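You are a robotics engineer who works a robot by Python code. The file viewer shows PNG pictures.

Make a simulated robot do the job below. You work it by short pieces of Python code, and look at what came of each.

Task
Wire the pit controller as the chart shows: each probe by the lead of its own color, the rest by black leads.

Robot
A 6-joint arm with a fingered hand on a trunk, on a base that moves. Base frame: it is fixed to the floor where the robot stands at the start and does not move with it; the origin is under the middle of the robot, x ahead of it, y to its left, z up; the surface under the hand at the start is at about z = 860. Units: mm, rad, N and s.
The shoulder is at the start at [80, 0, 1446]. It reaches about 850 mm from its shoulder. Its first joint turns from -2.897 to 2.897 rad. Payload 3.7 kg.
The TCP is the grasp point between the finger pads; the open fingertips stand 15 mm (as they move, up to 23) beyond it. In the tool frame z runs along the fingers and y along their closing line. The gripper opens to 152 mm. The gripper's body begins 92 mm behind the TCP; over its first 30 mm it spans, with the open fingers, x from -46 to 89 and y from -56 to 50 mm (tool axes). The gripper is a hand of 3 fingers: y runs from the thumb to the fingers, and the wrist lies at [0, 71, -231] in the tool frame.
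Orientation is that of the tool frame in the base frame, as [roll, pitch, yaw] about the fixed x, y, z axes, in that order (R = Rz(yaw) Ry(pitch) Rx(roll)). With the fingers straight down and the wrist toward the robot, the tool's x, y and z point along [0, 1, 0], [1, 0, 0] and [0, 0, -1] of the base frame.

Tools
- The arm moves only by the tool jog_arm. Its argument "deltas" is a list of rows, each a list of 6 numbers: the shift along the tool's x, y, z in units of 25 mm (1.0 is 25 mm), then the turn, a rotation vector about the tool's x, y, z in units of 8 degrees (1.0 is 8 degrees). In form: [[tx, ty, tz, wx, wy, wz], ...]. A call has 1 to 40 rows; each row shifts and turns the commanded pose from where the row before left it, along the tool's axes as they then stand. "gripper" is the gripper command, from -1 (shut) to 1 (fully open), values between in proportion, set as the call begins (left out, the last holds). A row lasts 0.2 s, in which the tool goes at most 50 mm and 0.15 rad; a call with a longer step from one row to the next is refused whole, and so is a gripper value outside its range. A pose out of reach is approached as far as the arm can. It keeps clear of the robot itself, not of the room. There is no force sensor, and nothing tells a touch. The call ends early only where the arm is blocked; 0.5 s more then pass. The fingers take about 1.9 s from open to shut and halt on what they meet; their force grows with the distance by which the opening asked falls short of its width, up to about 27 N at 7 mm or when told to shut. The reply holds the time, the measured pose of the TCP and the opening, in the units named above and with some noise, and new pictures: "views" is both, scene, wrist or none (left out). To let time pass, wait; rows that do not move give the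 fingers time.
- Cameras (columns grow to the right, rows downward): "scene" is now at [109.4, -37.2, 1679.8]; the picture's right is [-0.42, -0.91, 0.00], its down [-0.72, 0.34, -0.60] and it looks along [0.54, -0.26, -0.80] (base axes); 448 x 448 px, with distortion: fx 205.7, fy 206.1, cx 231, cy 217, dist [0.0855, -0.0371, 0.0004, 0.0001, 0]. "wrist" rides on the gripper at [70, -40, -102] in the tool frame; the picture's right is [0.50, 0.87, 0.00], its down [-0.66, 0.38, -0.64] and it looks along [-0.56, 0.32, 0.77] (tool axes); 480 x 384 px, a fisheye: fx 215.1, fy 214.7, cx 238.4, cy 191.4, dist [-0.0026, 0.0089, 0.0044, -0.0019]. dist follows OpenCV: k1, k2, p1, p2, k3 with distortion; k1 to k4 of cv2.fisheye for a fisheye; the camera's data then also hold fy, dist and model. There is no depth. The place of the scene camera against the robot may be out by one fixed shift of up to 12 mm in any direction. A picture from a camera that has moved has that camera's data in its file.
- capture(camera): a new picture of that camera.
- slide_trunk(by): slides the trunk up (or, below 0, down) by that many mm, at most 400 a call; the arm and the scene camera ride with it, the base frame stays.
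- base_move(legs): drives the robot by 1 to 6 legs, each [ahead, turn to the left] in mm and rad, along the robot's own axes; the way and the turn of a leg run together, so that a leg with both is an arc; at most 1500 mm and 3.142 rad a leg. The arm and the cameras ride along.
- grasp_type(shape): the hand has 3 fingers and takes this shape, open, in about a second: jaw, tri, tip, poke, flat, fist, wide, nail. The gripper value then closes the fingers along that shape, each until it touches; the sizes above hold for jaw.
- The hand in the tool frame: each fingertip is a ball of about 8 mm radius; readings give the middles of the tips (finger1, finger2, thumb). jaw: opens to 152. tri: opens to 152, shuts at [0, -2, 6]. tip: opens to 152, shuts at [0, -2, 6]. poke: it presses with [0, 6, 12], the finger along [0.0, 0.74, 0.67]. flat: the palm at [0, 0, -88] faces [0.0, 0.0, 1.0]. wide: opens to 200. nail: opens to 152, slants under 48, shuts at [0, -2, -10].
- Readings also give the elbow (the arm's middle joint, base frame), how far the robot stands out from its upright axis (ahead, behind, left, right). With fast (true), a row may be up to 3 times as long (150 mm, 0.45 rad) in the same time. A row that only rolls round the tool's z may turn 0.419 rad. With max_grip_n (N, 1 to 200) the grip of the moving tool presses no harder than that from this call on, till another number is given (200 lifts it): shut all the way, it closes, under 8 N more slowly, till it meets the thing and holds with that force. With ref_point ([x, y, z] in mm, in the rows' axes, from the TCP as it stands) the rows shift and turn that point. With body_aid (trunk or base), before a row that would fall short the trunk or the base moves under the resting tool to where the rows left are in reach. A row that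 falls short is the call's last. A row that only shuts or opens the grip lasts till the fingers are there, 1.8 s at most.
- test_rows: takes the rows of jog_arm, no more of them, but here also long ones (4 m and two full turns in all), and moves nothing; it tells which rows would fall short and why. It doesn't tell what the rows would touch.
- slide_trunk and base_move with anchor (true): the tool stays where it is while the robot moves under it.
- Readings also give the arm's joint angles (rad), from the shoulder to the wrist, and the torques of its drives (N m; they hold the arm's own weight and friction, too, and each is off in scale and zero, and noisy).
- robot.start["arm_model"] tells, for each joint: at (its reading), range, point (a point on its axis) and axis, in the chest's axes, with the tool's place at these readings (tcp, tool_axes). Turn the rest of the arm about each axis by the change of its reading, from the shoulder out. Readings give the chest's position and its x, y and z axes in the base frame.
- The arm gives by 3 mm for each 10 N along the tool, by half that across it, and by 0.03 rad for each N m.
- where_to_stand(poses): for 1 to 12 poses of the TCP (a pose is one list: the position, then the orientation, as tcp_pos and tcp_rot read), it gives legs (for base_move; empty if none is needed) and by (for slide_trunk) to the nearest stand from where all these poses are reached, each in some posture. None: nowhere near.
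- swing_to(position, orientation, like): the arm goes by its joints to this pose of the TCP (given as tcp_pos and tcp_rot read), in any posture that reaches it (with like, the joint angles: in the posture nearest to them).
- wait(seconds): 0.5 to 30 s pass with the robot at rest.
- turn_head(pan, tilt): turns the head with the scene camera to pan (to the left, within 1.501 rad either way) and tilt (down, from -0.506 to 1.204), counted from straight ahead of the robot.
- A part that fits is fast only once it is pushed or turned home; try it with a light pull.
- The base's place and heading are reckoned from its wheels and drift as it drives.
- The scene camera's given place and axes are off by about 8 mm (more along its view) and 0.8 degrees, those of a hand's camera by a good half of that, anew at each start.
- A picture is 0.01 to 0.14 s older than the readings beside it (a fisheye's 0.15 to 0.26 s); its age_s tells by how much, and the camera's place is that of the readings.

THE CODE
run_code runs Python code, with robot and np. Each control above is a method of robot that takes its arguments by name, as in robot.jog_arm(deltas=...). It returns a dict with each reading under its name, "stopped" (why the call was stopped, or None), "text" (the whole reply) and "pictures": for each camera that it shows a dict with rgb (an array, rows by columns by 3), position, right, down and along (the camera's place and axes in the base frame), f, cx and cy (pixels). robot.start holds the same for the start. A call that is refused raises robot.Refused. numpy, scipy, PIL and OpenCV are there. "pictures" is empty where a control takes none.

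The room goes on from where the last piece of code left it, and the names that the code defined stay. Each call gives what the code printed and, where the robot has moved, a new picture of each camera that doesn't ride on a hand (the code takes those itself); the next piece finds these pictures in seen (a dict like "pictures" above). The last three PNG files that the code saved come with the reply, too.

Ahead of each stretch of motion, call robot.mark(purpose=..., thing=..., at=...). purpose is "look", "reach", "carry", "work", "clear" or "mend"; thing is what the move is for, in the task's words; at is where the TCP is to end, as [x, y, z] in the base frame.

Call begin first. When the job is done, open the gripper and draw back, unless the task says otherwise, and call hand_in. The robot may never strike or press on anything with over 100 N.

Request:
begin()

```text
The code runs in /workdir/runs/start0.
clock: 0.0
tcp_pos: [535.7, -44.4, 922.6]
tcp_rot: [3.141, 0.0, 1.57]
opening: 152.2
shape: jaw
fingertips: [[73.9, 42.3, 5.4], [-73.7, 41.0, 5.9], [-0.1, -84.2, 6.2]]
joint angles: [0.082, 0.874, 0.0, 0.44, -0.059, -2.011, -0.089]
joint torques: [-0.23, 15.61, -0.5, 3.6, 0.04, -0.48, -0.03]
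elbow: [361.9, -25.2, 1252.1]
trunk travel left (down, up): [-806.0, 34.0]
robot x, y, heading: [2.7, -2.5, -0.003]
stands out: [660.0, 268.0, 304.0, 304.0]
chest position: [0.2, 0.5, 1446.2]
chest axes: [[1.0, 0.0, 0.0], [0.0, 1.0, 0.0], [0.0, 0.0, 1.0]]
head pan, tilt: [-0.438, 0.925]
at 0 s; pictures: scene
```

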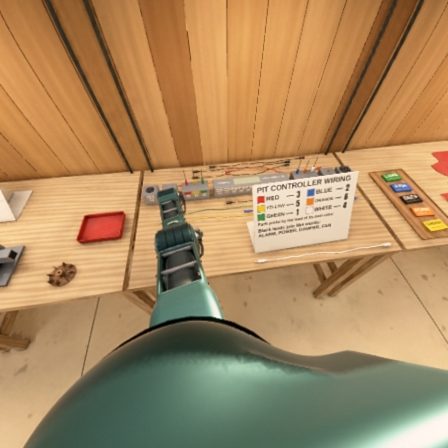

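```python
from PIL import Image
import cv2
print(robot.start.keys())
print(robot.start['arm_model'])
s=robot.capture(camera='scene'); w=robot.capture(camera='wrist')
print(s.keys())
def info(p): return {k:v for k,v in p.items() if k!='rgb'}
ps=s['pictures']['scene']; pw=w['pictures']['wrist']
print(info(ps)); print(info(pw))
Image.fromarray(ps['rgb'][130:290,120:400]).resize((1400,800),Image.LANCZOS).save('a.png')
Image.fromarray(pw['rgb']).resize((1440,1152),Image.LANCZOS).save('b.png')
```

```text
dict_keys(['stopped', 'text', 'clock', 'tcp_pos', 'tcp_rot', 'opening', 'shape', 'fingertips', 'joint angles', 'joint torques', 'elbow', 'trunk travel left (down, up)', 'robot x, y, heading', 'stands out', 'chest position', 'chest axes', 'head pan, tilt', 'pictures', 'arm_model'])
{'at': [0.0829, 0.87441, 0.0, 0.43982, -0.05882, -2.0101, -0.08849], 'range': [[-2.86234, 2.86234], [-1.15192, 2.16421], [0.0, 0.0], [0.03491, 2.56563], [-2.86234, 2.86234], [-2.00713, 0.95993], [-3.00197, 3.00197]], 'point': [[79.9, 0.0, 98.3], [79.9, 0.0, 0.1], [158.2, -6.5, -65.6], [363.3, -23.5, -192.0], [435.2, -29.5, -247.1], [606.7, -43.7, -292.3], [561.7, -43.7, -345.9]], 'axis': [[0.0, 0.0, -1.0], [-0.0827, -0.9966, 0.0], [0.0, 0.0, 0.0], [-0.0827, -0.9966, 0.0], [0.964, -0.08, -0.2537], [-0.0677, -0.9961, 0.0569], [-0.6428, -0.0001, -0.7661]], 'slides': [False, False, False, False, False, False, False], 'tcp': [536.0, -43.7, -522.8], 'tool_axes': [[0.0, 1.0, -0.0001], [1.0, 0.0, 0.0], [0.0, -0.0001, -1.0]]}
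dict_keys(['stopped', 'text', 'taken', 'pictures'])
{'position': array([ 109.4,  -37.2, 1679.8]), 'right': array([-0.4244, -0.9055,  0.    ]), 'down': array([-0.7234,  0.3391, -0.6014]), 'along': array([ 0.5445, -0.2553, -0.799 ]), 'f': 205.7, 'cx': 231.0, 'cy': 217.0, 'fy': 206.1, 'dist': array([ 0.0855, -0.0371,  0.0004,  0.0001,  0.    ]), 'model': 'radial', 'age_s': 0.123}
{'position': array([ 495.4,   27.2, 1025.1]), 'right': array([ 8.663e-01,  4.994e-01, -5.000e-04]), 'down': array([ 0.3816, -0.6614,  0.6457]), 'along': array([ 0.3222, -0.5596, -0.7636]), 'f': 215.1, 'cx': 238.4, 'cy': 191.4, 'fy': 214.7, 'dist': array([-0.0026,  0.0089,  0.0044, -0.0019]), 'model': 'fisheye', 'age_s': 0.23}
at 0 s; pictures: a.png, b.png
```

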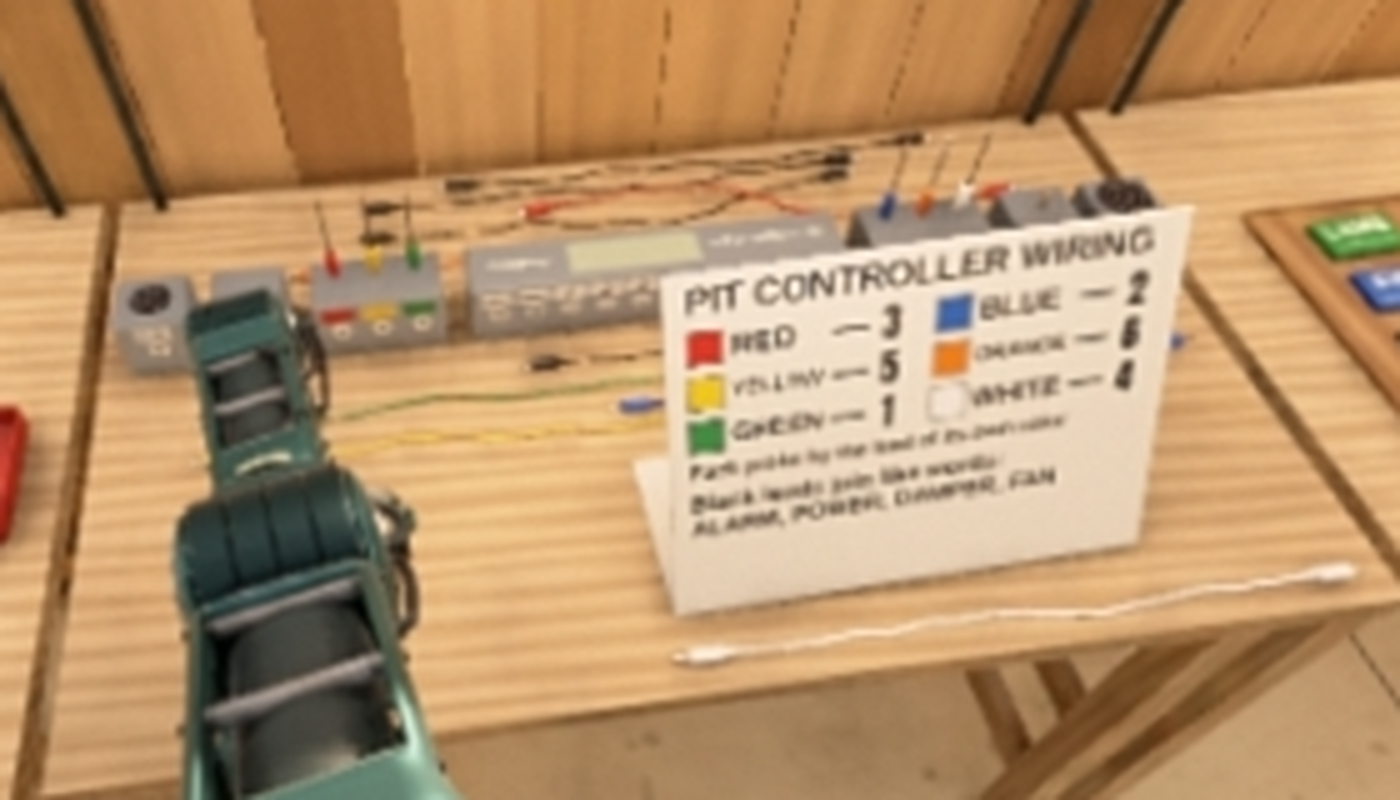

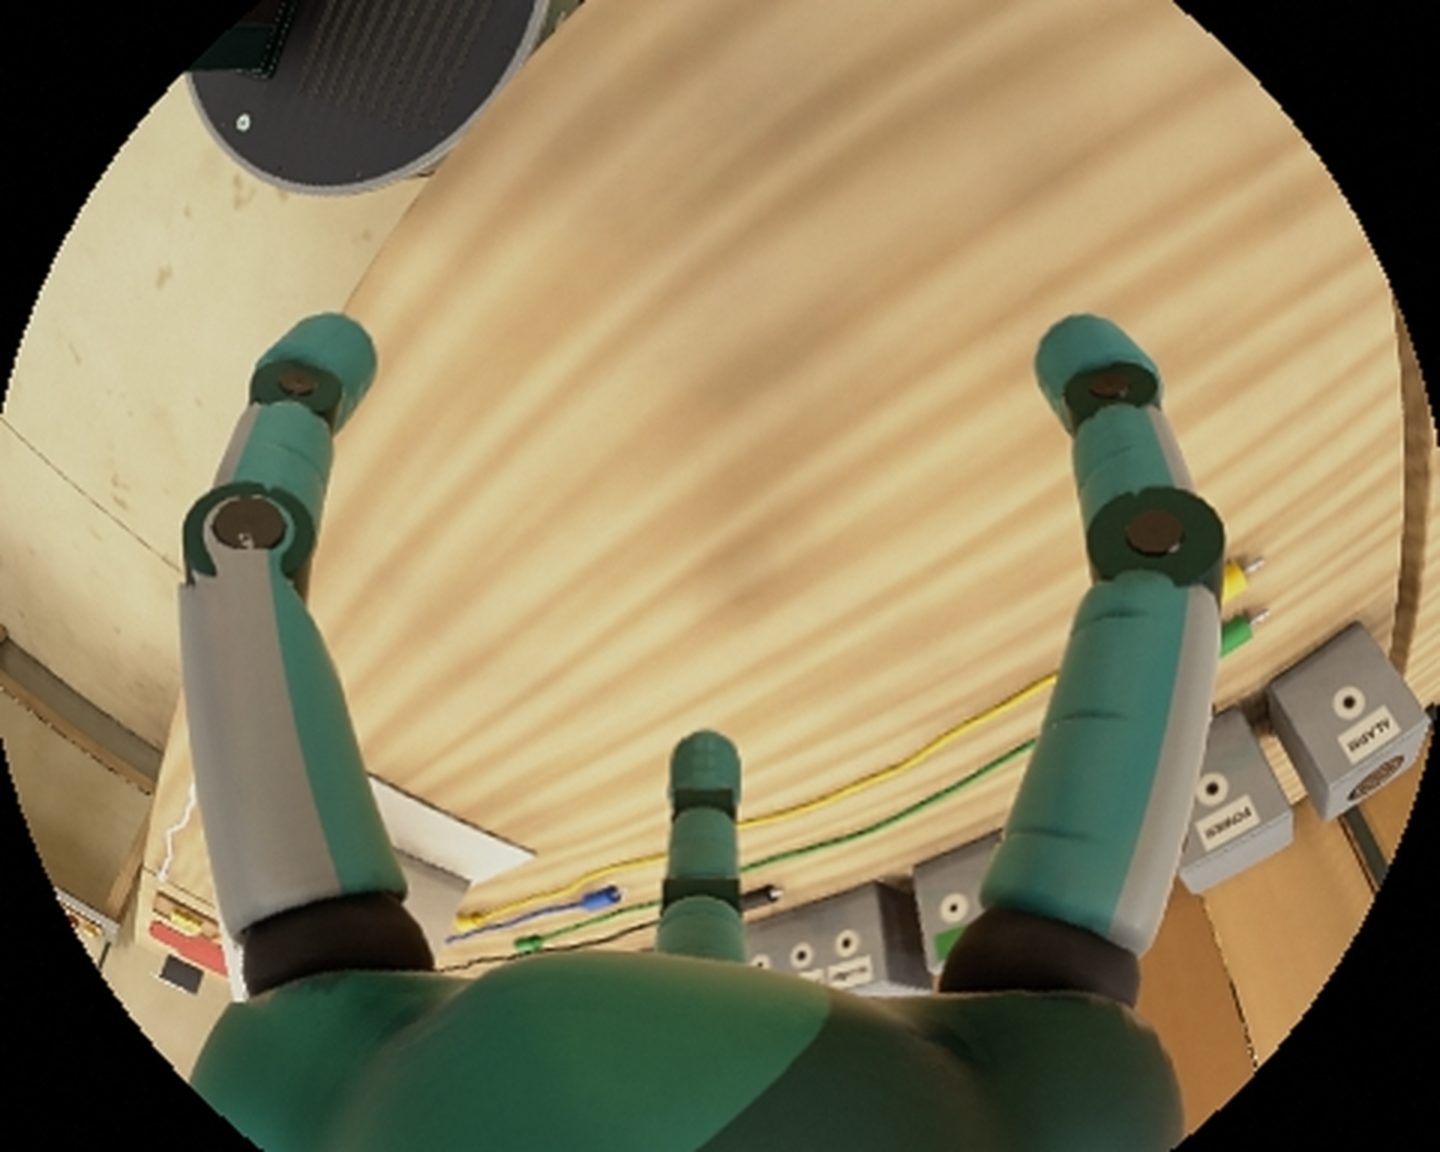

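```python
from scipy.spatial.transform import Rotation as Rot
def camR(p): return np.array([p['right'],p['down'],p['along']])
def proj(p,P):
    P=np.asarray(P,float); sh=P.shape[:-1]
    X=(P.reshape(-1,3)-p['position'])@camR(p).T
    d=p['dist']
    if p['model']=='fisheye':
        r=np.hypot(X[:,0],X[:,1]); th=np.arctan2(r,X[:,2])
        td=th*(1+d[0]*th**2+d[1]*th**4+d[2]*th**6+d[3]*th**8)
        u=X[:,0]/np.maximum(r,1e-9)*td; v=X[:,1]/np.maximum(r,1e-9)*td
    else:
        z=np.where(X[:,2]>1,X[:,2],np.nan)
        x=X[:,0]/z;y=X[:,1]/z;r2=x*x+y*y
        r2=np.where(r2>3,np.nan,r2)
        k=1+d[0]*r2+d[1]*r2**2+d[4]*r2**3
        u=x*k+2*d[2]*x*y+d[3]*(r2+2*x*x); v=y*k+d[2]*(r2+2*y*y)+2*d[3]*x*y
    return np.stack([u*p['f']+p['cx'],v*p['fy']+p['cy']],-1).reshape(sh+(2,))
def ray(p,uv):
    u=(uv[0]-p['cx'])/p['f']; v=(uv[1]-p['cy'])/p['fy']; d=p['dist']
    if p['model']=='fisheye':
        td=np.hypot(u,v); th=td
        for i in range(20): th=td/(1+d[0]*th**2+d[1]*th**4+d[2]*th**6+d[3]*th**8)
        X=np.array([u/max(td,1e-9)*np.sin(th),v/max(td,1e-9)*np.sin(th),np.cos(th)])
    else:
        x,y=u,v
        for i in range(30):
            r2=x*x+y*y;k=1+d[0]*r2+d[1]*r2**2+d[4]*r2**3
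            x=(u-2*d[2]*x*y-d[3]*(r2+2*x*x))/k; y=(v-d[2]*(r2+2*y*y)-2*d[3]*x*y)/k
        X=np.array([x,y,1]); X/=np.linalg.norm(X)
    return X@camR(p)
def hit(p,uv,z=860,ax=2):
    r=ray(p,uv); return p['position']+r*(z-p['position'][ax])/r[ax]
def grab(cam,n=4):
    ims=[robot.capture(camera=cam)['pictures'][cam] for i in range(n)]
    p=dict(ims[-1]); p['rgb']=np.mean([i['rgb'] for i in ims],0).round().astype(np.uint8)
    for k in ['position','right','down','along']: p[k]=np.mean([i[k] for i in ims],0)
    return p
def remap(p,P):
    uv=np.nan_to_num(proj(p,P),nan=-10).astype(np.float32)
    return cv2.remap(p['rgb'],uv[...,0],uv[...,1],cv2.INTER_CUBIC)
def top(p,x0,x1,y0,y1,z=860,s=1.0,grid=50):
    xs=np.arange(x1,x0,-1/s); ys=np.arange(y1,y0,-1/s)
    P=np.stack(np.broadcast_arrays(xs[:,None],ys[None,:],z),-1)
    im=remap(p,P).copy()
    for x in np.arange(np.ceil(x0/grid)*grid,x1,grid):
        r=int((x1-x)*s); cv2.line(im,(0,r),(12,r),(0,0,255),1); cv2.putText(im,str(int(x)),(14,r+4),0,0.45,(0,0,255),1)
        for y in np.arange(np.ceil(y0/grid)*grid,y1,grid):
            cv2.circle(im,(int((y1-y)*s),r),1,(0,0,255),-1)
    for y in np.arange(np.ceil(y0/grid)*grid,y1,grid):
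        c=int((y1-y)*s); cv2.line(im,(c,0),(c,12),(0,0,255),1); cv2.putText(im,str(int(y)),(c-15,26),0,0.45,(0,0,255),1)
    return im
def save(im,n): Image.fromarray(im).save(n)
S0=grab('scene',8); W0=grab('wrist',4)
save(top(S0,200,1100,-1000,300,s=1.2),'a.png')
save(top(W0,350,900,-600,250,s=1.6),'b.png')
```

```text
at 0 s; pictures: a.png, b.png
```

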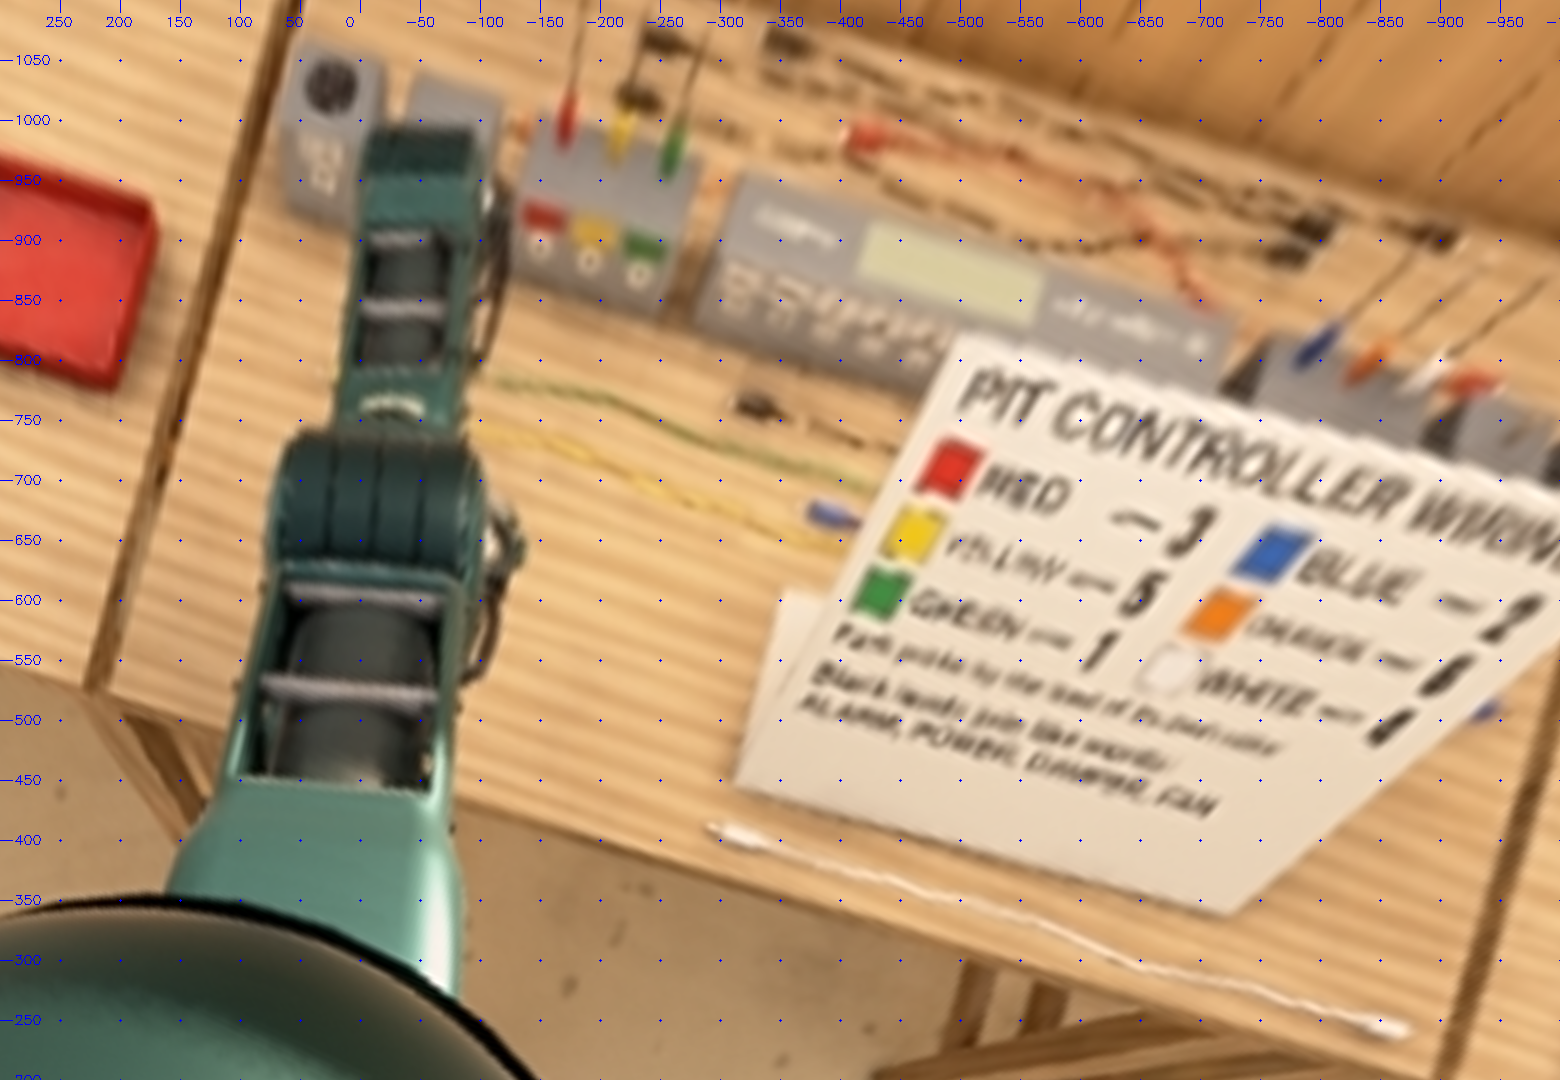

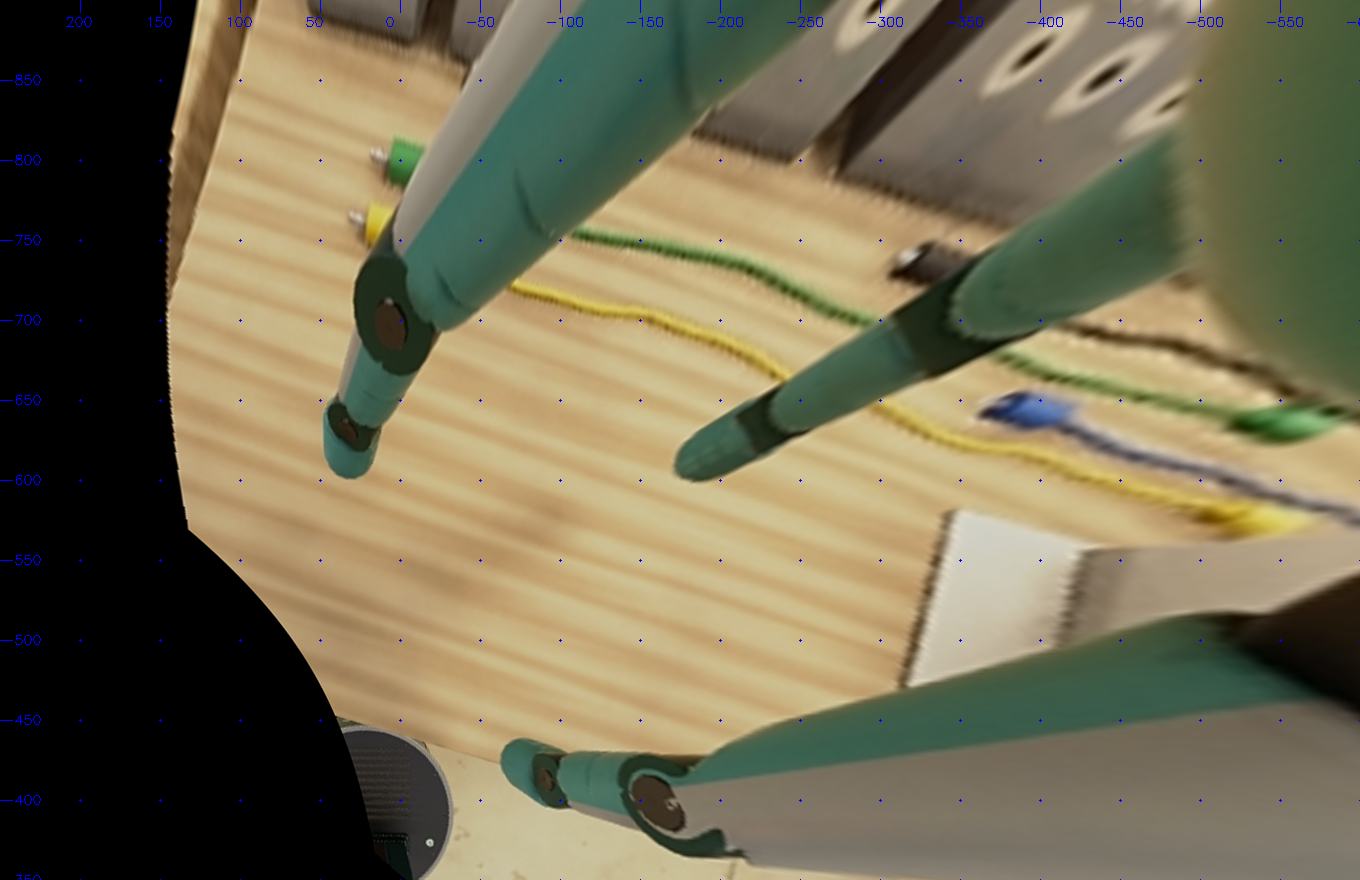

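```python
AM=robot.start['arm_model']
IDX=[0,1,3,4,5,6]
Q0=np.array(AM['at']); PT=np.array(AM['point']); AX=np.array(AM['axis']); RNG=np.array(AM['range'])
T0=np.eye(4); T0[:3,:3]=Rot.from_matrix(np.array(AM['tool_axes']).T).as_matrix(); T0[:3,3]=AM['tcp']
def rodr(a,t):
    K=np.array([[0,-a[2],a[1]],[a[2],0,-a[0]],[-a[1],a[0],0]]); return np.eye(3)+np.sin(t)*K+(1-np.cos(t))*K@K
def fk(q,full=False):
    T=np.eye(4); pts=[];axs=[]
    for i in IDX:
        a=AX[i]/np.linalg.norm(AX[i]); R=rodr(a,q[i]-Q0[i])
        pts.append(T[:3,:3]@PT[i]+T[:3,3]); axs.append(T[:3,:3]@a)
        M=np.eye(4); M[:3,:3]=R; M[:3,3]=PT[i]-R@PT[i]; T=T@M
    T=T@T0
    return (T,np.array(pts),np.array(axs)) if full else T
def ik(p,R,q,it=60):
    q=np.array(q,float)
    for k in range(it):
        T,pts,axs=fk(q,True)
        e=np.r_[(p-T[:3,3])/200,Rot.from_matrix(R@T[:3,:3].T).as_rotvec()]
        if np.linalg.norm(e)<2e-4: break
        J=np.vstack([np.cross(axs,T[:3,3]-pts).T/200,axs.T])
        dq=J.T@np.linalg.solve(J@J.T+0.002*np.eye(6),e)
        dq*=min(1,0.4/np.abs(dq).max())
        q[IDX]+=dq; q=np.clip(q,RNG[:,0],RNG[:,1])
    return q,np.linalg.norm(e)
def Rdown(yaw): return Rot.from_euler('xyz',[np.pi,0,yaw]).as_matrix()
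def rpy(R): return Rot.from_matrix(R).as_euler('xyz')
H=-0.285
nv=np.array([np.cos(H),np.sin(H),0]); lv=np.array([-np.sin(H),np.cos(H),0]); zv=np.array([0,0,1.])
def B(n,l,z): return n*nv+l*lv+z*zv
def toB(P): P=np.asarray(P); return np.stack([P@nv,P@lv,P[...,2]],-1)
for name,(n,l,z,yaw) in dict(farL=(1120,-40,870,-90),farR=(1110,-600,870,90),midL=(1040,60,870,-90),jackA=(840,280,900,180),jackM=(840,-200,900,180),jackF=(840,-750,900,180),yelR=(700,-370,870,90)).items():
    try:
        r=robot.where_to_stand(poses=[list(B(n,l,z))+list(rpy(Rdown(np.radians(yaw)+H)))])
        print(name,r['text'])
    except Exception as e: print(name,e)
save(top(W0,-400,500,-450,450,z=300,s=1),'a.png')
```

```text
farL legs: [[0.0, -0.675], [480.2, 0.0], [0.0, 0.414]]
by: -300.0
farR legs: None
by: None
midL legs: [[0.0, -0.541], [437.3, 0.0], [0.0, 0.541]]
by: -300.0
jackA legs: [[0.0, 0.785], [848.5, 0.0], [0.0, -1.309]]
by: -300.0
jackM legs: [[0.0, -0.644], [375.0, 0.0], [0.0, 0.644]]
by: -100.0
jackF legs: [[0.0, -1.052], [604.7, 0.0], [0.0, 1.052]]
by: -100.0
yelR legs: None
by: None
at 0 s; pictures: scene, a.png
```

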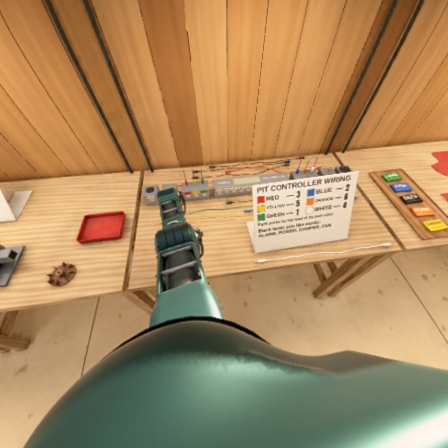

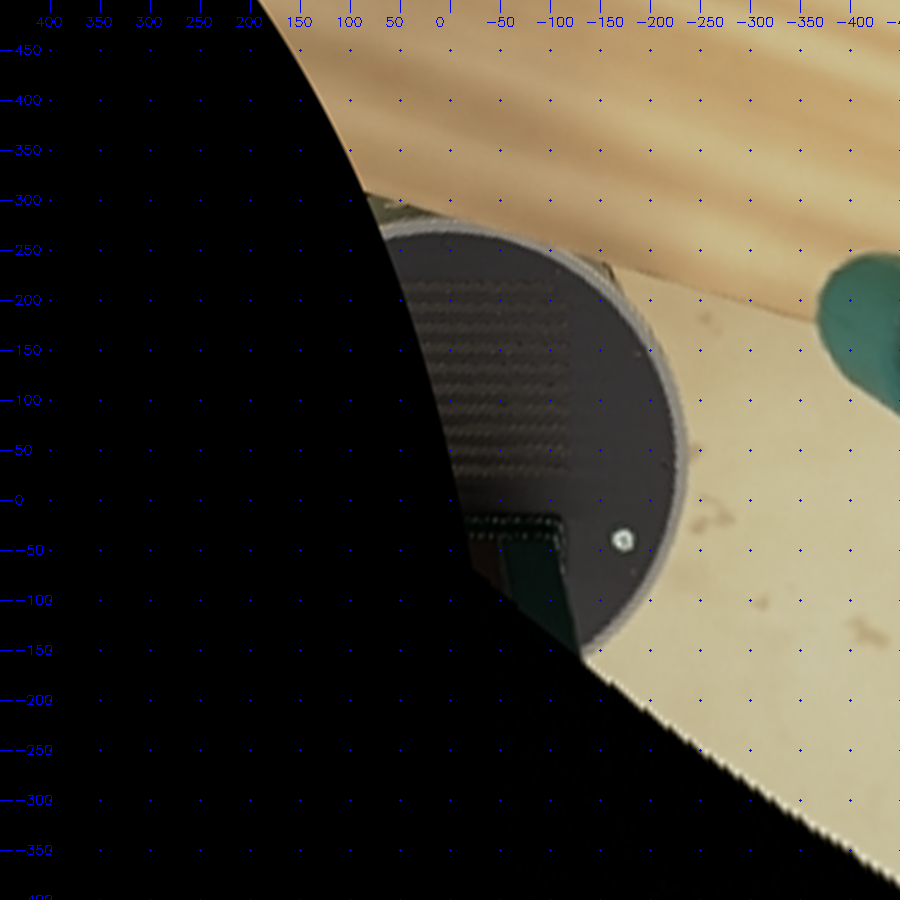

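```python
def Rpin(a,roll=0,pitch=0):
    # pin direction (tool -x) has heading a; roll about the tool x; pitch about tool y
    return Rdown(a+np.pi)@Rot.from_rotvec([0,pitch,0]).as_matrix()@Rot.from_rotvec([roll,0,0]).as_matrix()
T,pts,axs=fk(Q0,True)
# wrist centre in tool frame
print((pts-T[:3,3])@T[:3,:3]); print(axs@T[:3,:3])
A=np.c_[axs[3],-axs[5]]; t=np.linalg.lstsq(A,pts[5]-pts[3],rcond=None)[0]; wc=pts[3]+t[0]*axs[3]; print(wc,(wc-T[:3,3])@T[:3,:3])
seeds=[[0,0.6,0,1.0,0,-1.0,0],[0,0.6,0,1.0,1.0,-1.2,1],[0,0.6,0,1.0,-1.0,-1.2,-1],[0,0.6,0,1.0,0,-1,2.8],[0,0.6,0,1.0,0,-1,-2.8],[0,0.3,0,1,2,0.7,1],[0,0.3,0,1,-2,0.7,-1]]
def iks(p,R,first=True):
    out=[]
    for s in seeds:
        s=np.array(s,float); s[0]=-np.arctan2(p[1],p[0]-80)
        q,e=ik(p,R,s,40)
        if e<1e-3:
            if not any(np.abs(q-o).max()<0.05 for o in out): out.append(q)
            if first: break
    return out
for chest in [1480,1380,1280]:
    print('chest',chest)
    for a in range(-120,181,30):
        row=''
        for r in range(200,851,50):
            o=iks(np.array([80+r,0,868-chest]),Rpin(np.radians(a)))
            row+=' X' if o else ' .'
        print('%5d'%a,row)
```

```text
[[ 4.36378898e+01 -4.56100000e+02 -6.21104367e+02]
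 [ 4.36477098e+01 -4.56100000e+02 -5.22904367e+02]
 [ 2.01669199e+01 -1.72700000e+02 -3.30802018e+02]
 [ 1.41724299e+01 -1.00800000e+02 -2.75701419e+02]
 [-2.30499999e-02  7.07000000e+01 -2.30499999e+02]
 [-1.76900000e-02  2.57000000e+01 -1.76899999e+02]]
[[ 9.99999997e-05  0.00000000e+00  9.99999995e-01]
 [-9.96574657e-01 -8.26978974e-02  9.96574660e-05]
 [-9.96574657e-01 -8.26978974e-02  9.96574660e-05]
 [-7.99722429e-02  9.63971231e-01  2.53700427e-01]
 [-9.96087701e-01 -6.76987777e-02 -5.67993642e-02]
 [-2.33888179e-05 -6.42767522e-01  7.66061298e-01]]
[ 606.71937112  -43.73397271 -292.23948595] [-5.70287579e-02  7.07193711e+01 -2.30560510e+02]
chest 1480
 -120  . . . . X . . . . . . . . .
  -90  . . . . X . . . . . . . . .
  -60  . . . . X . . . . . . . . .
  -30  . X X X X . . . . . . . . .
    0  X X X X X X . . . . . . . .
   30  X X X X X X X . . . . . . .
   60  X X X X X X X . . . . . . .
   90  . . . . . . . . . . . . . .
  120  X X X X X X X . . . . . . .
  150  X X X X X X X . . . . . . .
  180  X X X X X X . . . . . . . .
chest 1380
 -120  . . . . . . . . . . . . . .
  -90  . . . . . . . . . . . . . .
  -60  . . . . . . . . . . . . . .
  -30  . . . . . X . . . . . . . .
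    0  . . X X X X X . . . . . . .
   30  X X X X X X X X . . . . . .
   60  X X X X X X X X . . . . . .
   90  . . . . . . . . . . . . . .
  120  X X X X X X X X . . . . . .
  150  X X X X X X X X . . . . . .
  180  . . X X X X X . . . . . . .
chest 1280
 -120  . . . . . . . . . . . . . .
  -90  . . . . . . . . . . . . . .
  -60  . . . . . . . . . . . . . .
  -30  . . . . . . . . . . . . . .
    0  . . . . . . X X . . . . . .
   30  . . X X X X X X X . . . . .
   60  . X X X X X X X X . . . . .
   90  . . . . . . . . . . . . . .
  120  . X X X X X X X X . . . . .
  150  . . X X X X X X X . . . . .
  180  . . . . . . X X . . . . . .
at 0 s; pictures: none, as the robot has not moved
```

```python
def topB(p,n0,n1,l0,l1,z=860,s=1.0,grid=50):
    ns=np.arange(n1,n0,-1/s); ls=np.arange(l1,l0,-1/s)
    P=ns[:,None,None]*nv+ls[None,:,None]*lv+z*zv
    im=remap(p,P).copy()
    for x in np.arange(np.ceil(n0/grid)*grid,n1,grid):
        r=int(round((n1-x)*s)); cv2.putText(im,str(int(x)),(4,r+4),0,0.45,(0,0,255),1)
        for y in np.arange(np.ceil(l0/grid)*grid,l1,grid):
            cv2.circle(im,(int(round((l1-y)*s)),r),1,(0,0,255),-1)
    for y in np.arange(np.ceil(l0/grid)*grid,l1,grid):
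        c=int(round((l1-y)*s)); cv2.putText(im,str(int(y)),(c-15,16),0,0.45,(0,0,255),1)
    return im
save(topB(S0,0,1000,-1500,1500,z=30,s=0.5,grid=100),'a.png')
save(topB(S0,400,1250,-950,450,z=866,s=1.1),'b.png')
Image.fromarray(S0['rgb'][230:360,0:448]).resize((1792,520),Image.LANCZOS).save('c.png')
```

```text
at 0 s; pictures: a.png, b.png, c.png
```

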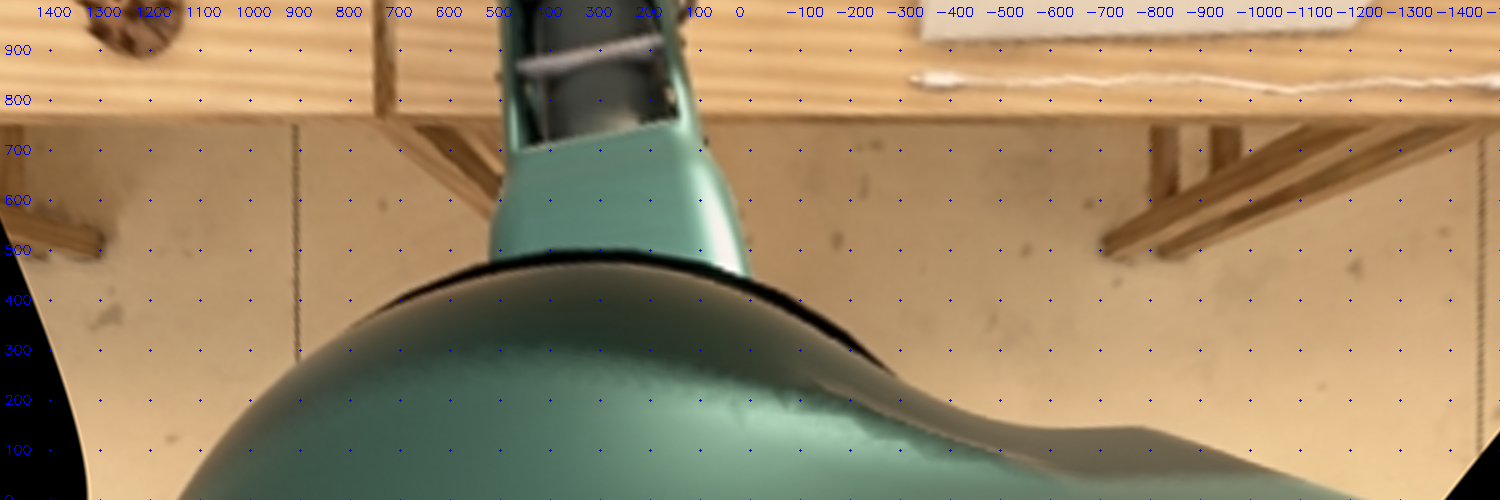

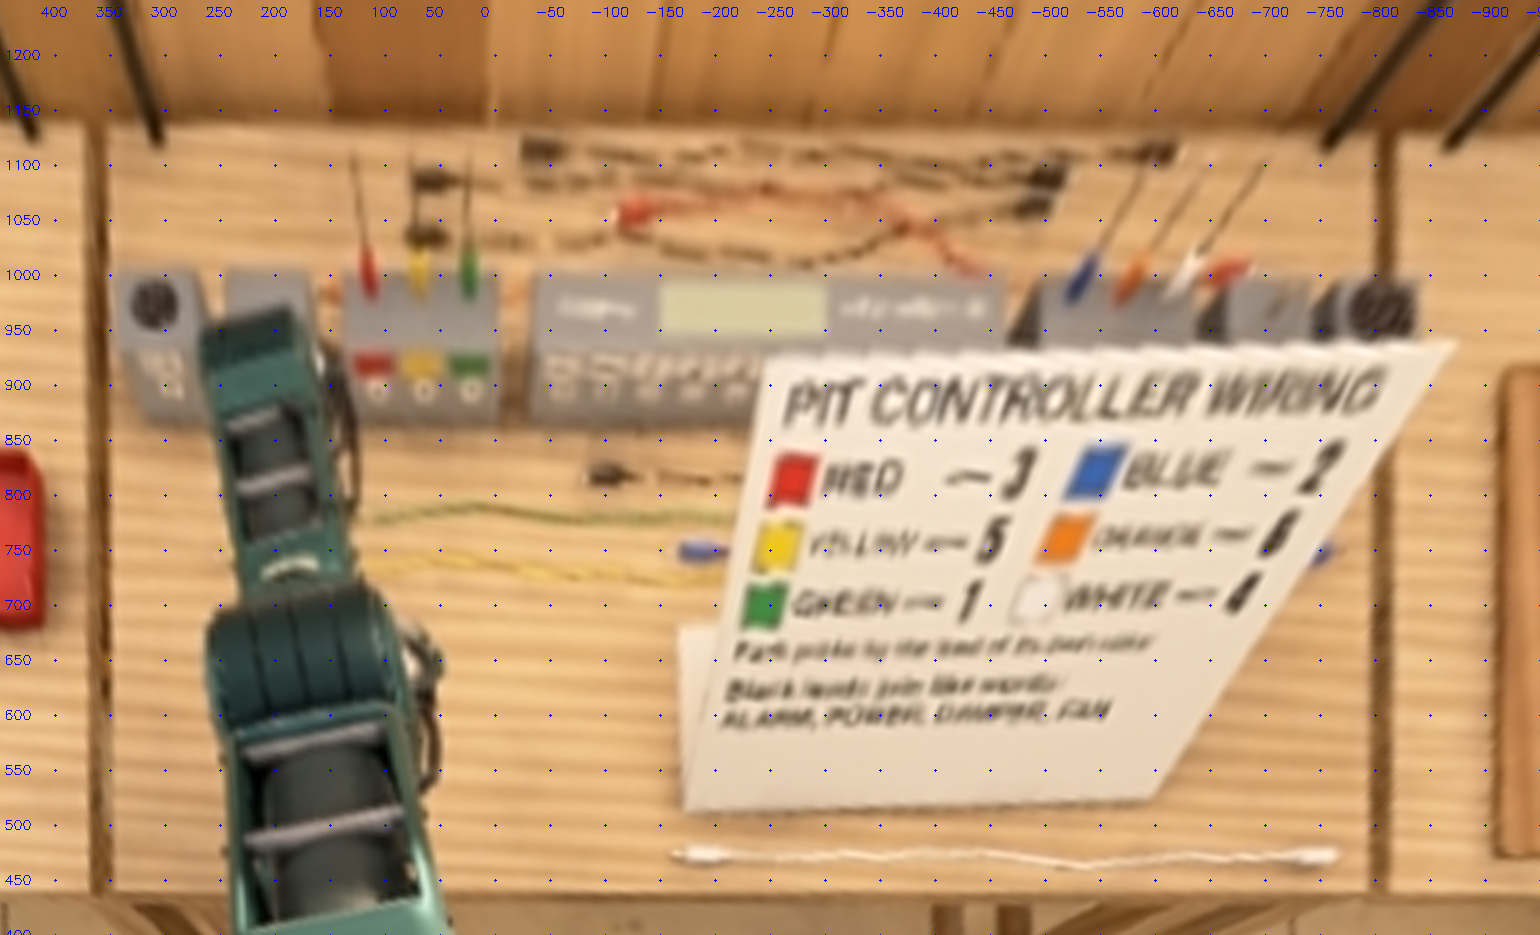

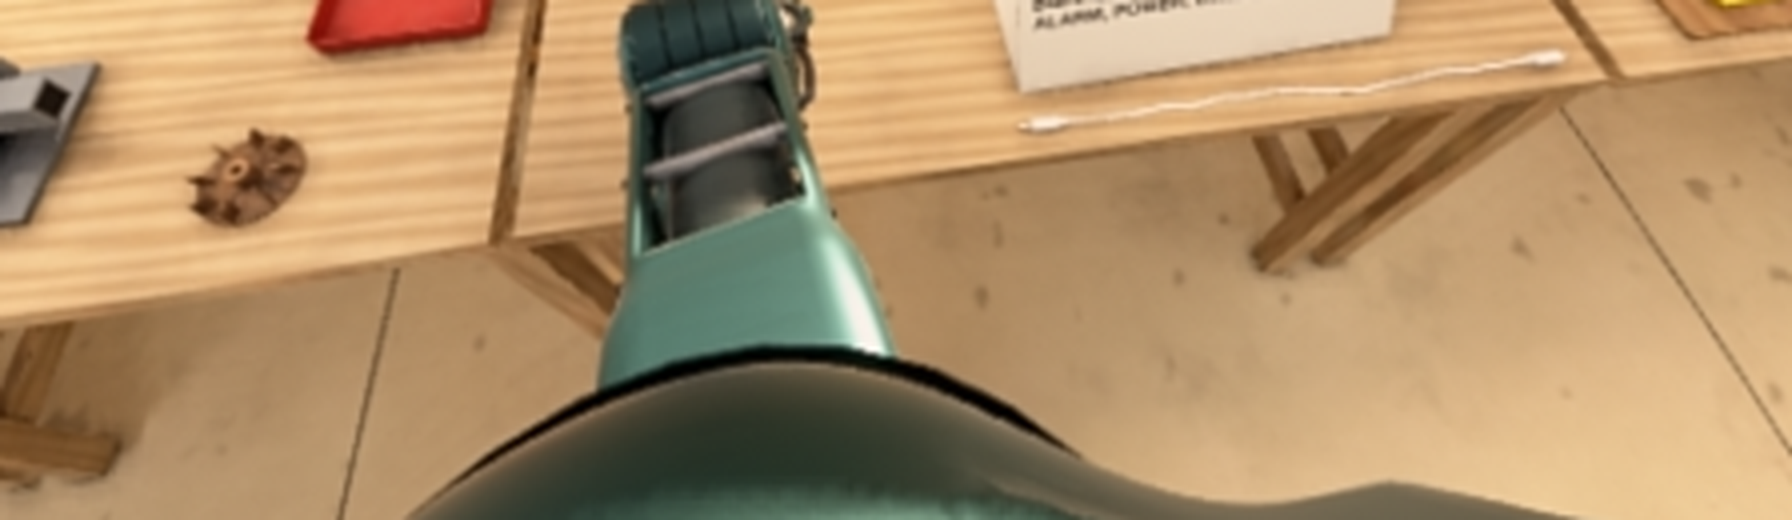

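```python
import time
from scipy.spatial.transform import Slerp
LOG=[]
class St: pass
st=St()
def upd(r):
    st.r=r; st.p=np.array(r['tcp_pos']); st.R=Rot.from_euler('xyz',r['tcp_rot']).as_matrix(); st.q=np.array(r['joint angles'])
    st.chest=np.array(r['chest position']); st.cax=np.array(r['chest axes']).T; st.tips=np.array(r['fingertips']); LOG.append({k:v for k,v in r.items() if k not in('pictures','text')})
    return r
upd(robot.start); st.cp=np.array([536.,-43.7,923.2]); st.cR=Rdown(np.pi/2)
def rows_for(p0,R0,wps,v=35,w=0.13):
    rows=[]; p=p0.copy(); R=R0.copy()
    for wp in wps:
        p1,R1=np.array(wp[0],float),wp[1]; vv=wp[2] if len(wp)>2 else v
        rv=Rot.from_matrix(R.T@R1).as_rotvec(); n=max(1,int(np.ceil(max(np.linalg.norm(p1-p)/vv,np.linalg.norm(rv)/w))))
        d=(p1-p)/n
        for i in range(n):
            rows.append(list(R.T@d/25)+list(rv/n/np.radians(8))); R=R@Rot.from_rotvec(rv/n).as_matrix(); p=p+d
    return [[float(x) for x in r] for r in rows],p,R
def show(r=None):
    r=r or st.r
    print('t',r['clock'],'stop',r['stopped'],'tcpB',toB(st.p).round(1),'err',toB(st.p-st.cp).round(1),'rerr',np.degrees(Rot.from_matrix(st.R@st.cR.T).as_rotvec()).round(2),'open',r['opening'],'\n tips',r['fingertips'],'q',r['joint angles'],'chest',toB(st.chest).round(0))
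def jog(wps,v=35,w=0.13,quiet=False,**kw):
    rows,p,R=rows_for(st.cp,st.cR,wps,v,w)
    while rows:
        r=upd(robot.jog_arm(deltas=rows[:40],**kw)); rows=rows[40:]
        if r['stopped']: print('STOPPED',r['text']); st.cp=st.p.copy(); st.cR=st.R.copy(); return r
    st.cp=p; st.cR=R
    if not quiet: show()
    return r
def g(o): return float(np.clip(o/152*2-1,-1,1))
robot.mark(purpose='reach',thing='green lead',at=[500,-30,1010])
r=upd(robot.grasp_type(shape='nail')); print(r['text'])
# check the way
for a,z in [(-90,923),(-75,940),(-60,955),(-30,985),(0,1000),(30,1010)]:
    print(a,z,[o.round(2) for o in iks(np.array([480,0,z-1446]),Rpin(np.radians(a)),False)])
rows,_,_=rows_for(st.cp,st.cR,[(np.array([490,-20,935]),Rpin(np.radians(-60))),(np.array([430,20,1030]),Rpin(np.radians(30)))])
print(robot.test_rows(deltas=rows)['text'])
```

```text
clock: 0.9
tcp_pos: [535.7, -44.4, 922.7]
tcp_rot: [3.141, 0.0, 1.57]
opening: 152.2
shape: nail
fingertips: [[73.9, 42.3, 5.4], [-73.7, 41.0, 5.9], [-0.1, -84.2, 6.2]]
joint angles: [0.082, 0.874, 0.0, 0.44, -0.059, -2.011, -0.089]
joint torques: [0.06, 15.58, -0.61, 3.77, -0.01, -0.45, -0.05]
elbow: [361.9, -25.2, 1252.1]
trunk travel left (down, up): [-806.0, 34.0]
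robot x, y, heading: [2.7, -2.5, -0.003]
stands out: [660.0, 268.0, 304.0, 304.0]
chest position: [0.2, 0.5, 1446.2]
chest axes: [[1.0, 0.0, -0.0001], [0.0, 1.0, 0.0], [0.0001, 0.0, 1.0]]
head pan, tilt: [-0.438, 0.925]
-90 923 []
-75 940 []
-60 955 []
-30 985 []
0 1000 []
30 1010 [array([-0.17,  0.29,  0.  ,  1.85, -0.67, -1.8 , -2.2 ])]
would fall short: row 1, 2, 3, 4, 5, 6, 7, 8, 9, 10, 11, 12, 13, 14, 15, 16, 17 (row 1: joint 5 at its end (1 is at the shoulder); short by 10.0 mm and 0.087 rad; another posture of the arm reaches the last pose; with body_aid the robot looks for a place from which the rows are in reach)
fingertips at the last pose, as now bent (base frame): [[346.0, 20.0, 1024.0], [472.0, 93.0, 1024.0], [472.0, -53.0, 1024.0]]
at 1 s; pictures: scene
```

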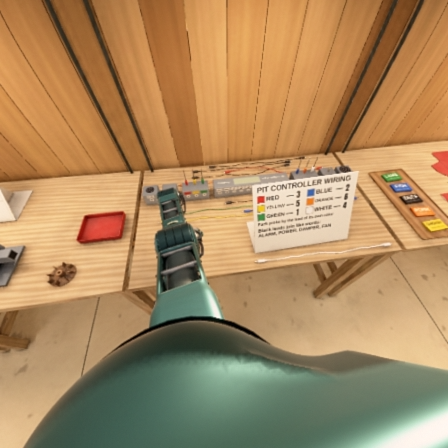

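```python
def Hm(p,R): T=np.eye(4); T[:3,:3]=R; T[:3,3]=p; return T
def chestT(): return Hm(st.chest,st.cax)
def handpts(op=30):
    P=[]
    for x in(-46,0,45,89):
        for y in(-56,0,50):
            for z in(-92,-122): P.append((x,y,z,0))
    P+= [(70,-40,-102,25),(0,0,-140,55),(0,15,-165,50),(0,45,-200,50),(0,71,-231,52)]
    for az in(30,150,270):
        c,s_=np.cos(np.radians(az)),np.sin(np.radians(az))
        rho=op/2+8
        P+=[(rho*c,rho*s_,6,8),((rho+12)*c,(rho+12)*s_,-20,10),((rho*0.6+30)*c,(rho*0.6+30)*s_,-50,13),(45*c,45*s_,-80,14)]
    return np.array(P,float)
def boxd(P,lo,hi):
    d=np.maximum(np.array(lo)-P,P-np.array(hi)); return np.linalg.norm(np.maximum(d,0),axis=-1)+np.minimum(d.max(-1),0)
def envd(Pb):
    out={}
    out['table']=boxd(Pb,(437,-2000,800),(1135,2000,860))
    out['wall']=1137-Pb[:,0]
    out['boxes']=boxd(Pb,(862,-765,860),(932,322,931))
    out['probeL']=boxd(Pb,(905,18,930),(915,110,1033)); out['probeR']=boxd(Pb,(905,-565,930),(915,-475,1033))
    a=np.array([518,860.]);b=np.array([672,1128.]); Q=Pb[:,[0,2]]; t=np.clip((Q-a)@(b-a)/((b-a)@(b-a)),0,1)
    d2=np.linalg.norm(Q-a-t[:,None]*(b-a),axis=1); dl=np.maximum(np.maximum(Pb[:,1]+168,-597-Pb[:,1]),0)
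    out['chart']=np.hypot(d2,dl)-3
    return out
def clear(q,C,op=30):
    T,pts,axs=fk(q,True); T=C@T; pts=pts@C[:3,:3].T+C[:3,3]
    hp=handpts(op); P=hp[:,:3]@T[:3,:3].T+T[:3,3]; rad=hp[:,3]
    ts=np.linspace(0,1,8)[:,None]
    P=np.vstack([P,pts[1]+ts*(pts[2]-pts[1]),pts[2]+ts*(pts[4]-pts[2])]); rad=np.r_[rad,[75]*8,[58]*8]
    return {k:round(float((v-rad).min())) for k,v in envd(toB(P)).items()}
def jpath(qs,n=None,step=0.09):
    out=[]
    for a,b in zip(qs[:-1],qs[1:]):
        m=n or max(1,int(np.ceil(np.abs(b-a).max()/step)))
        out+=[a+(b-a)*(i+1)/m for i in range(m)]
    return out
def jwps(path,q0,pT=None,RT=None,C=None):
    # poses along a joint path, blended to start at the commanded pose and end at (pT,RT)
    C=chestT() if C is None else C
    Ta=C@fk(q0); Tb=C@fk(path[-1])
    ea=st.cp-Ta[:3,3]; ra=Rot.from_matrix(st.cR@Ta[:3,:3].T).as_rotvec()
    eb=(pT-Tb[:3,3]) if pT is not None else 0*ea; rb=Rot.from_matrix(RT@Tb[:3,:3].T).as_rotvec() if RT is not None else 0*ra
    w=[]
    for i,q in enumerate(path):
        s=(i+1)/len(path); T=C@fk(q)
        w.append((T[:3,3]+ea*(1-s)+eb*s,Rot.from_rotvec(ra*(1-s)+rb*s).as_matrix()@T[:3,:3]))
    return w
def minclear(path,C=None,op=30):
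    C=chestT() if C is None else C
    cs=[clear(q,C,op) for q in path]; return {k:min(c[k] for c in cs) for k in cs[0]}
o=iks(np.array([330,270,1000-1446]),Rpin(np.radians(90)),False); print([x.round(2) for x in o])
qT=o[0]; path=jpath([st.q,qT]); print(len(path),minclear(path,op=100))
wps=jwps(path,st.q)
print(np.array([w[0] for w in wps]).round(0)[::3])
rows,_,_=rows_for(st.cp,st.cR,wps,v=45,w=0.145); print(len(rows))
print(robot.test_rows(deltas=rows)['text'])
```

```text
[array([-0.98,  0.15,  0.  ,  2.01, -0.57, -1.7 , -2.37])]
26 {'table': 31, 'wall': 492, 'boxes': 263, 'probeL': 284, 'probeR': 640, 'chart': 244}
[[545. -22. 921.]
 [558.  46. 918.]
 [552. 112. 920.]
 [530. 172. 926.]
 [496. 219. 935.]
 [455. 252. 945.]
 [413. 271. 957.]
 [373. 278. 973.]
 [340. 274. 992.]]
26
every row is in reach
fingertips at the last pose, as now bent (base frame): [[288.0, 197.0, 994.0], [288.0, 343.0, 994.0], [414.0, 270.0, 994.0]]
at 1 s; pictures: scene
```

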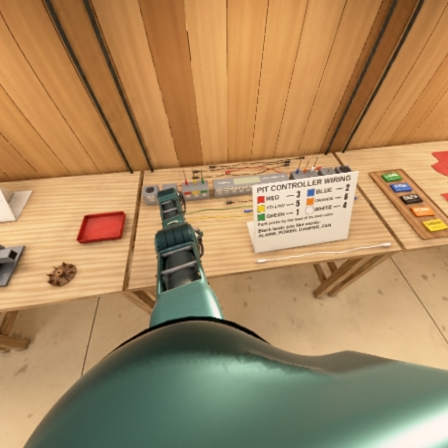

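```python
robot.mark(purpose='reach',thing='green lead',at=[330,270,1000])
jog(wps[:13],v=45,w=0.145,gripper=g(48))
jog(wps[13:],v=45,w=0.145,gripper=g(28))
W1=grab('wrist',2)
Image.fromarray(W1['rgb']).resize((1440,1152),Image.LANCZOS).save('b.png')
```

```text
t 4.0 stop None tcpB [413.5 348.8 934.2] err [-1.2 -0.8 -0.3] rerr [-0.08 -0.35  0.15] open 47.5 
 tips [[26.8, 15.6, -10.5], [-26.7, 16.0, -10.3], [-0.1, -31.8, -9.8]] q [-0.452, 0.51, 0.0, 1.236, -0.318, -1.861, -1.23] chest [-0.000e+00  1.000e+00  1.446e+03]
t 7.0 stop None tcpB [ 240.7  352.  1001. ] err [-0.1 -0.5  0.8] rerr [ 0.06 -0.21  0.27] open 27.4 
 tips [[19.2, 11.3, -10.1], [-18.3, 11.4, -10.1], [0.1, -22.3, -10.7]] q [-0.986, 0.154, 0.0, 2.009, -0.572, -1.7, -2.37] chest [  -0.    0. 1446.]
at 7 s; pictures: scene, b.png
```

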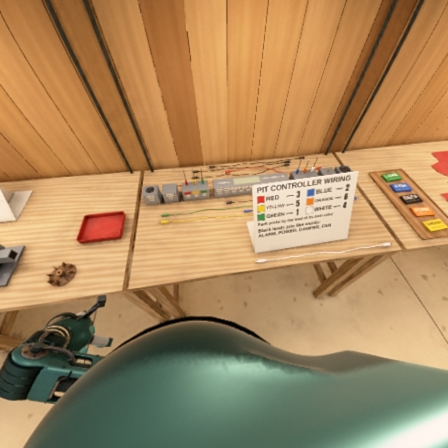

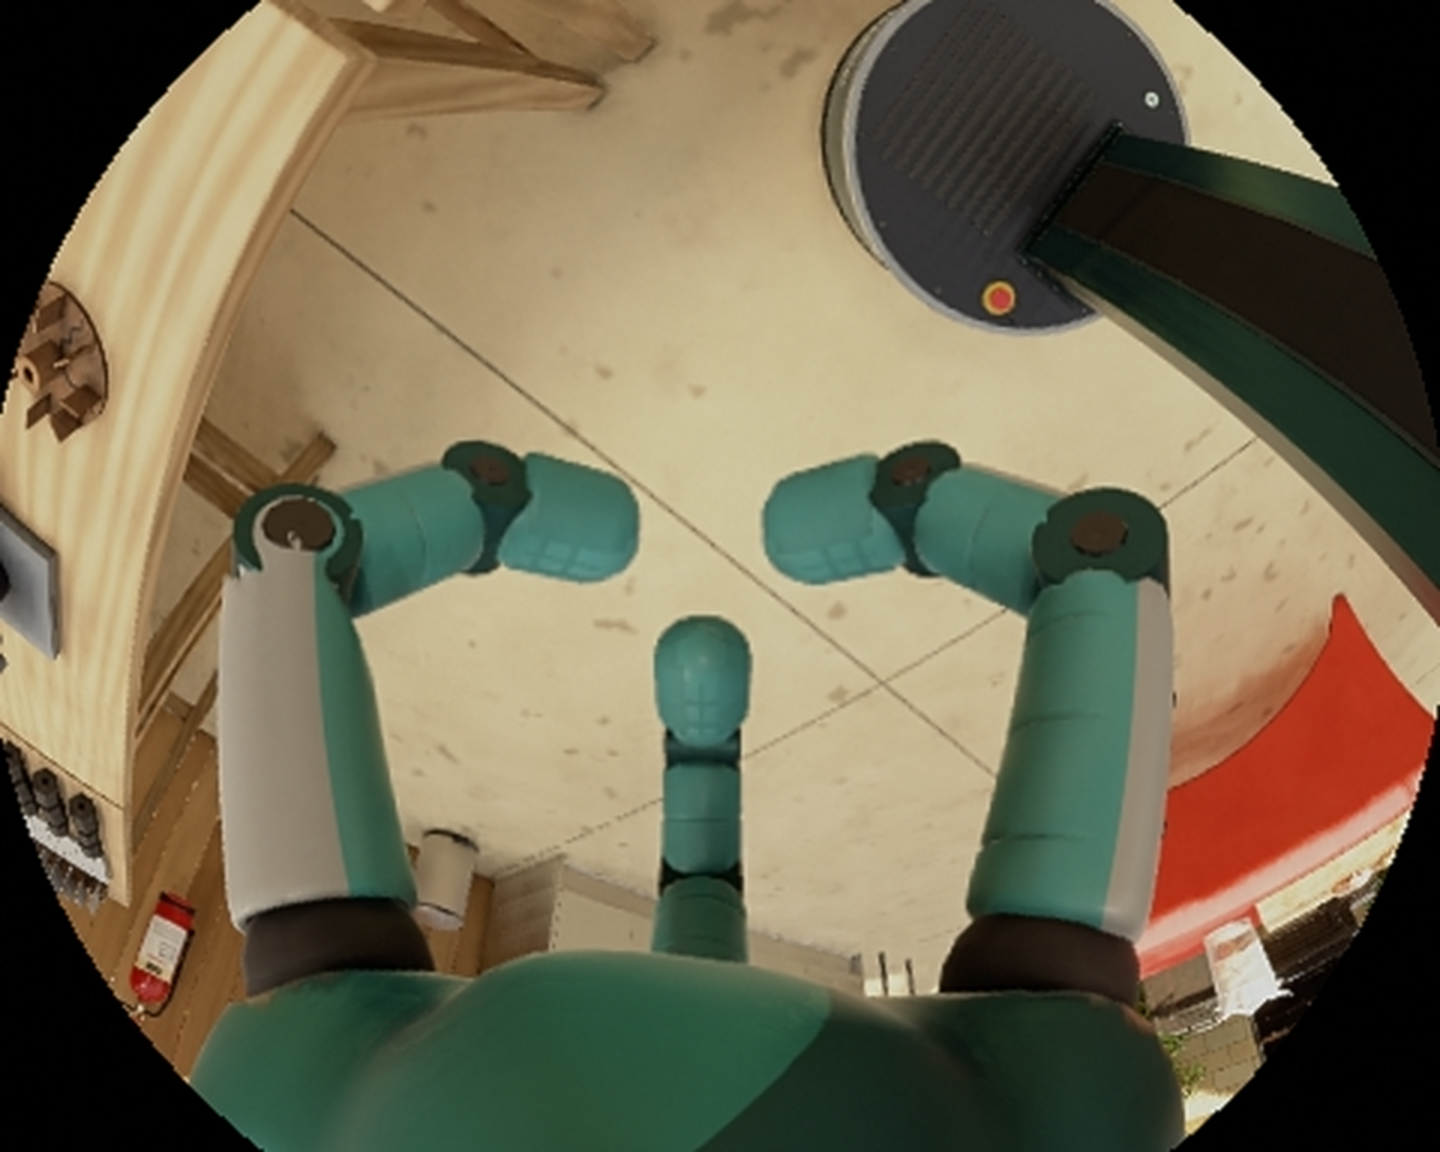

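```python
S1=grab('scene',8)
save(topB(S1,200,1000,-1000,800,z=5,s=0.8,grid=100),'a.png')
save(topB(S1,650,1200,-300,400,z=866,s=2),'b.png')
print(toB(hit(W1,(598/3,100/3),0)),toB(hit(W1,(650/3,50/3),0)))
for uv in [(1025,255),(1120,125)]:
    print([hit(W1,np.array(uv)/3,z).round(0) for z in (200,250,300)])
print([hit(W1,np.array(uv)/3,0,ax=0).round(0) for uv in [(1200,380),(1300,455),(1430,625)]])
Image.fromarray(S1['rgb'][280:420,0:140]).resize((980,980),Image.LANCZOS).save('c.png')
```

```text
[463.87247981 400.17848107   0.        ] [463.82627408 284.33375912   0.        ]
[array([-92., 105., 200.]), array([-66., 110., 250.]), array([-41., 115., 300.])]
[array([ -85., -156.,  200.]), array([ -60., -136.,  250.]), array([ -35., -116.,  300.])]
[array([  0., 132., 730.]), array([  0., 128., 843.]), array([  0., 142., 981.])]
at 7 s; pictures: a.png, b.png, c.png
```

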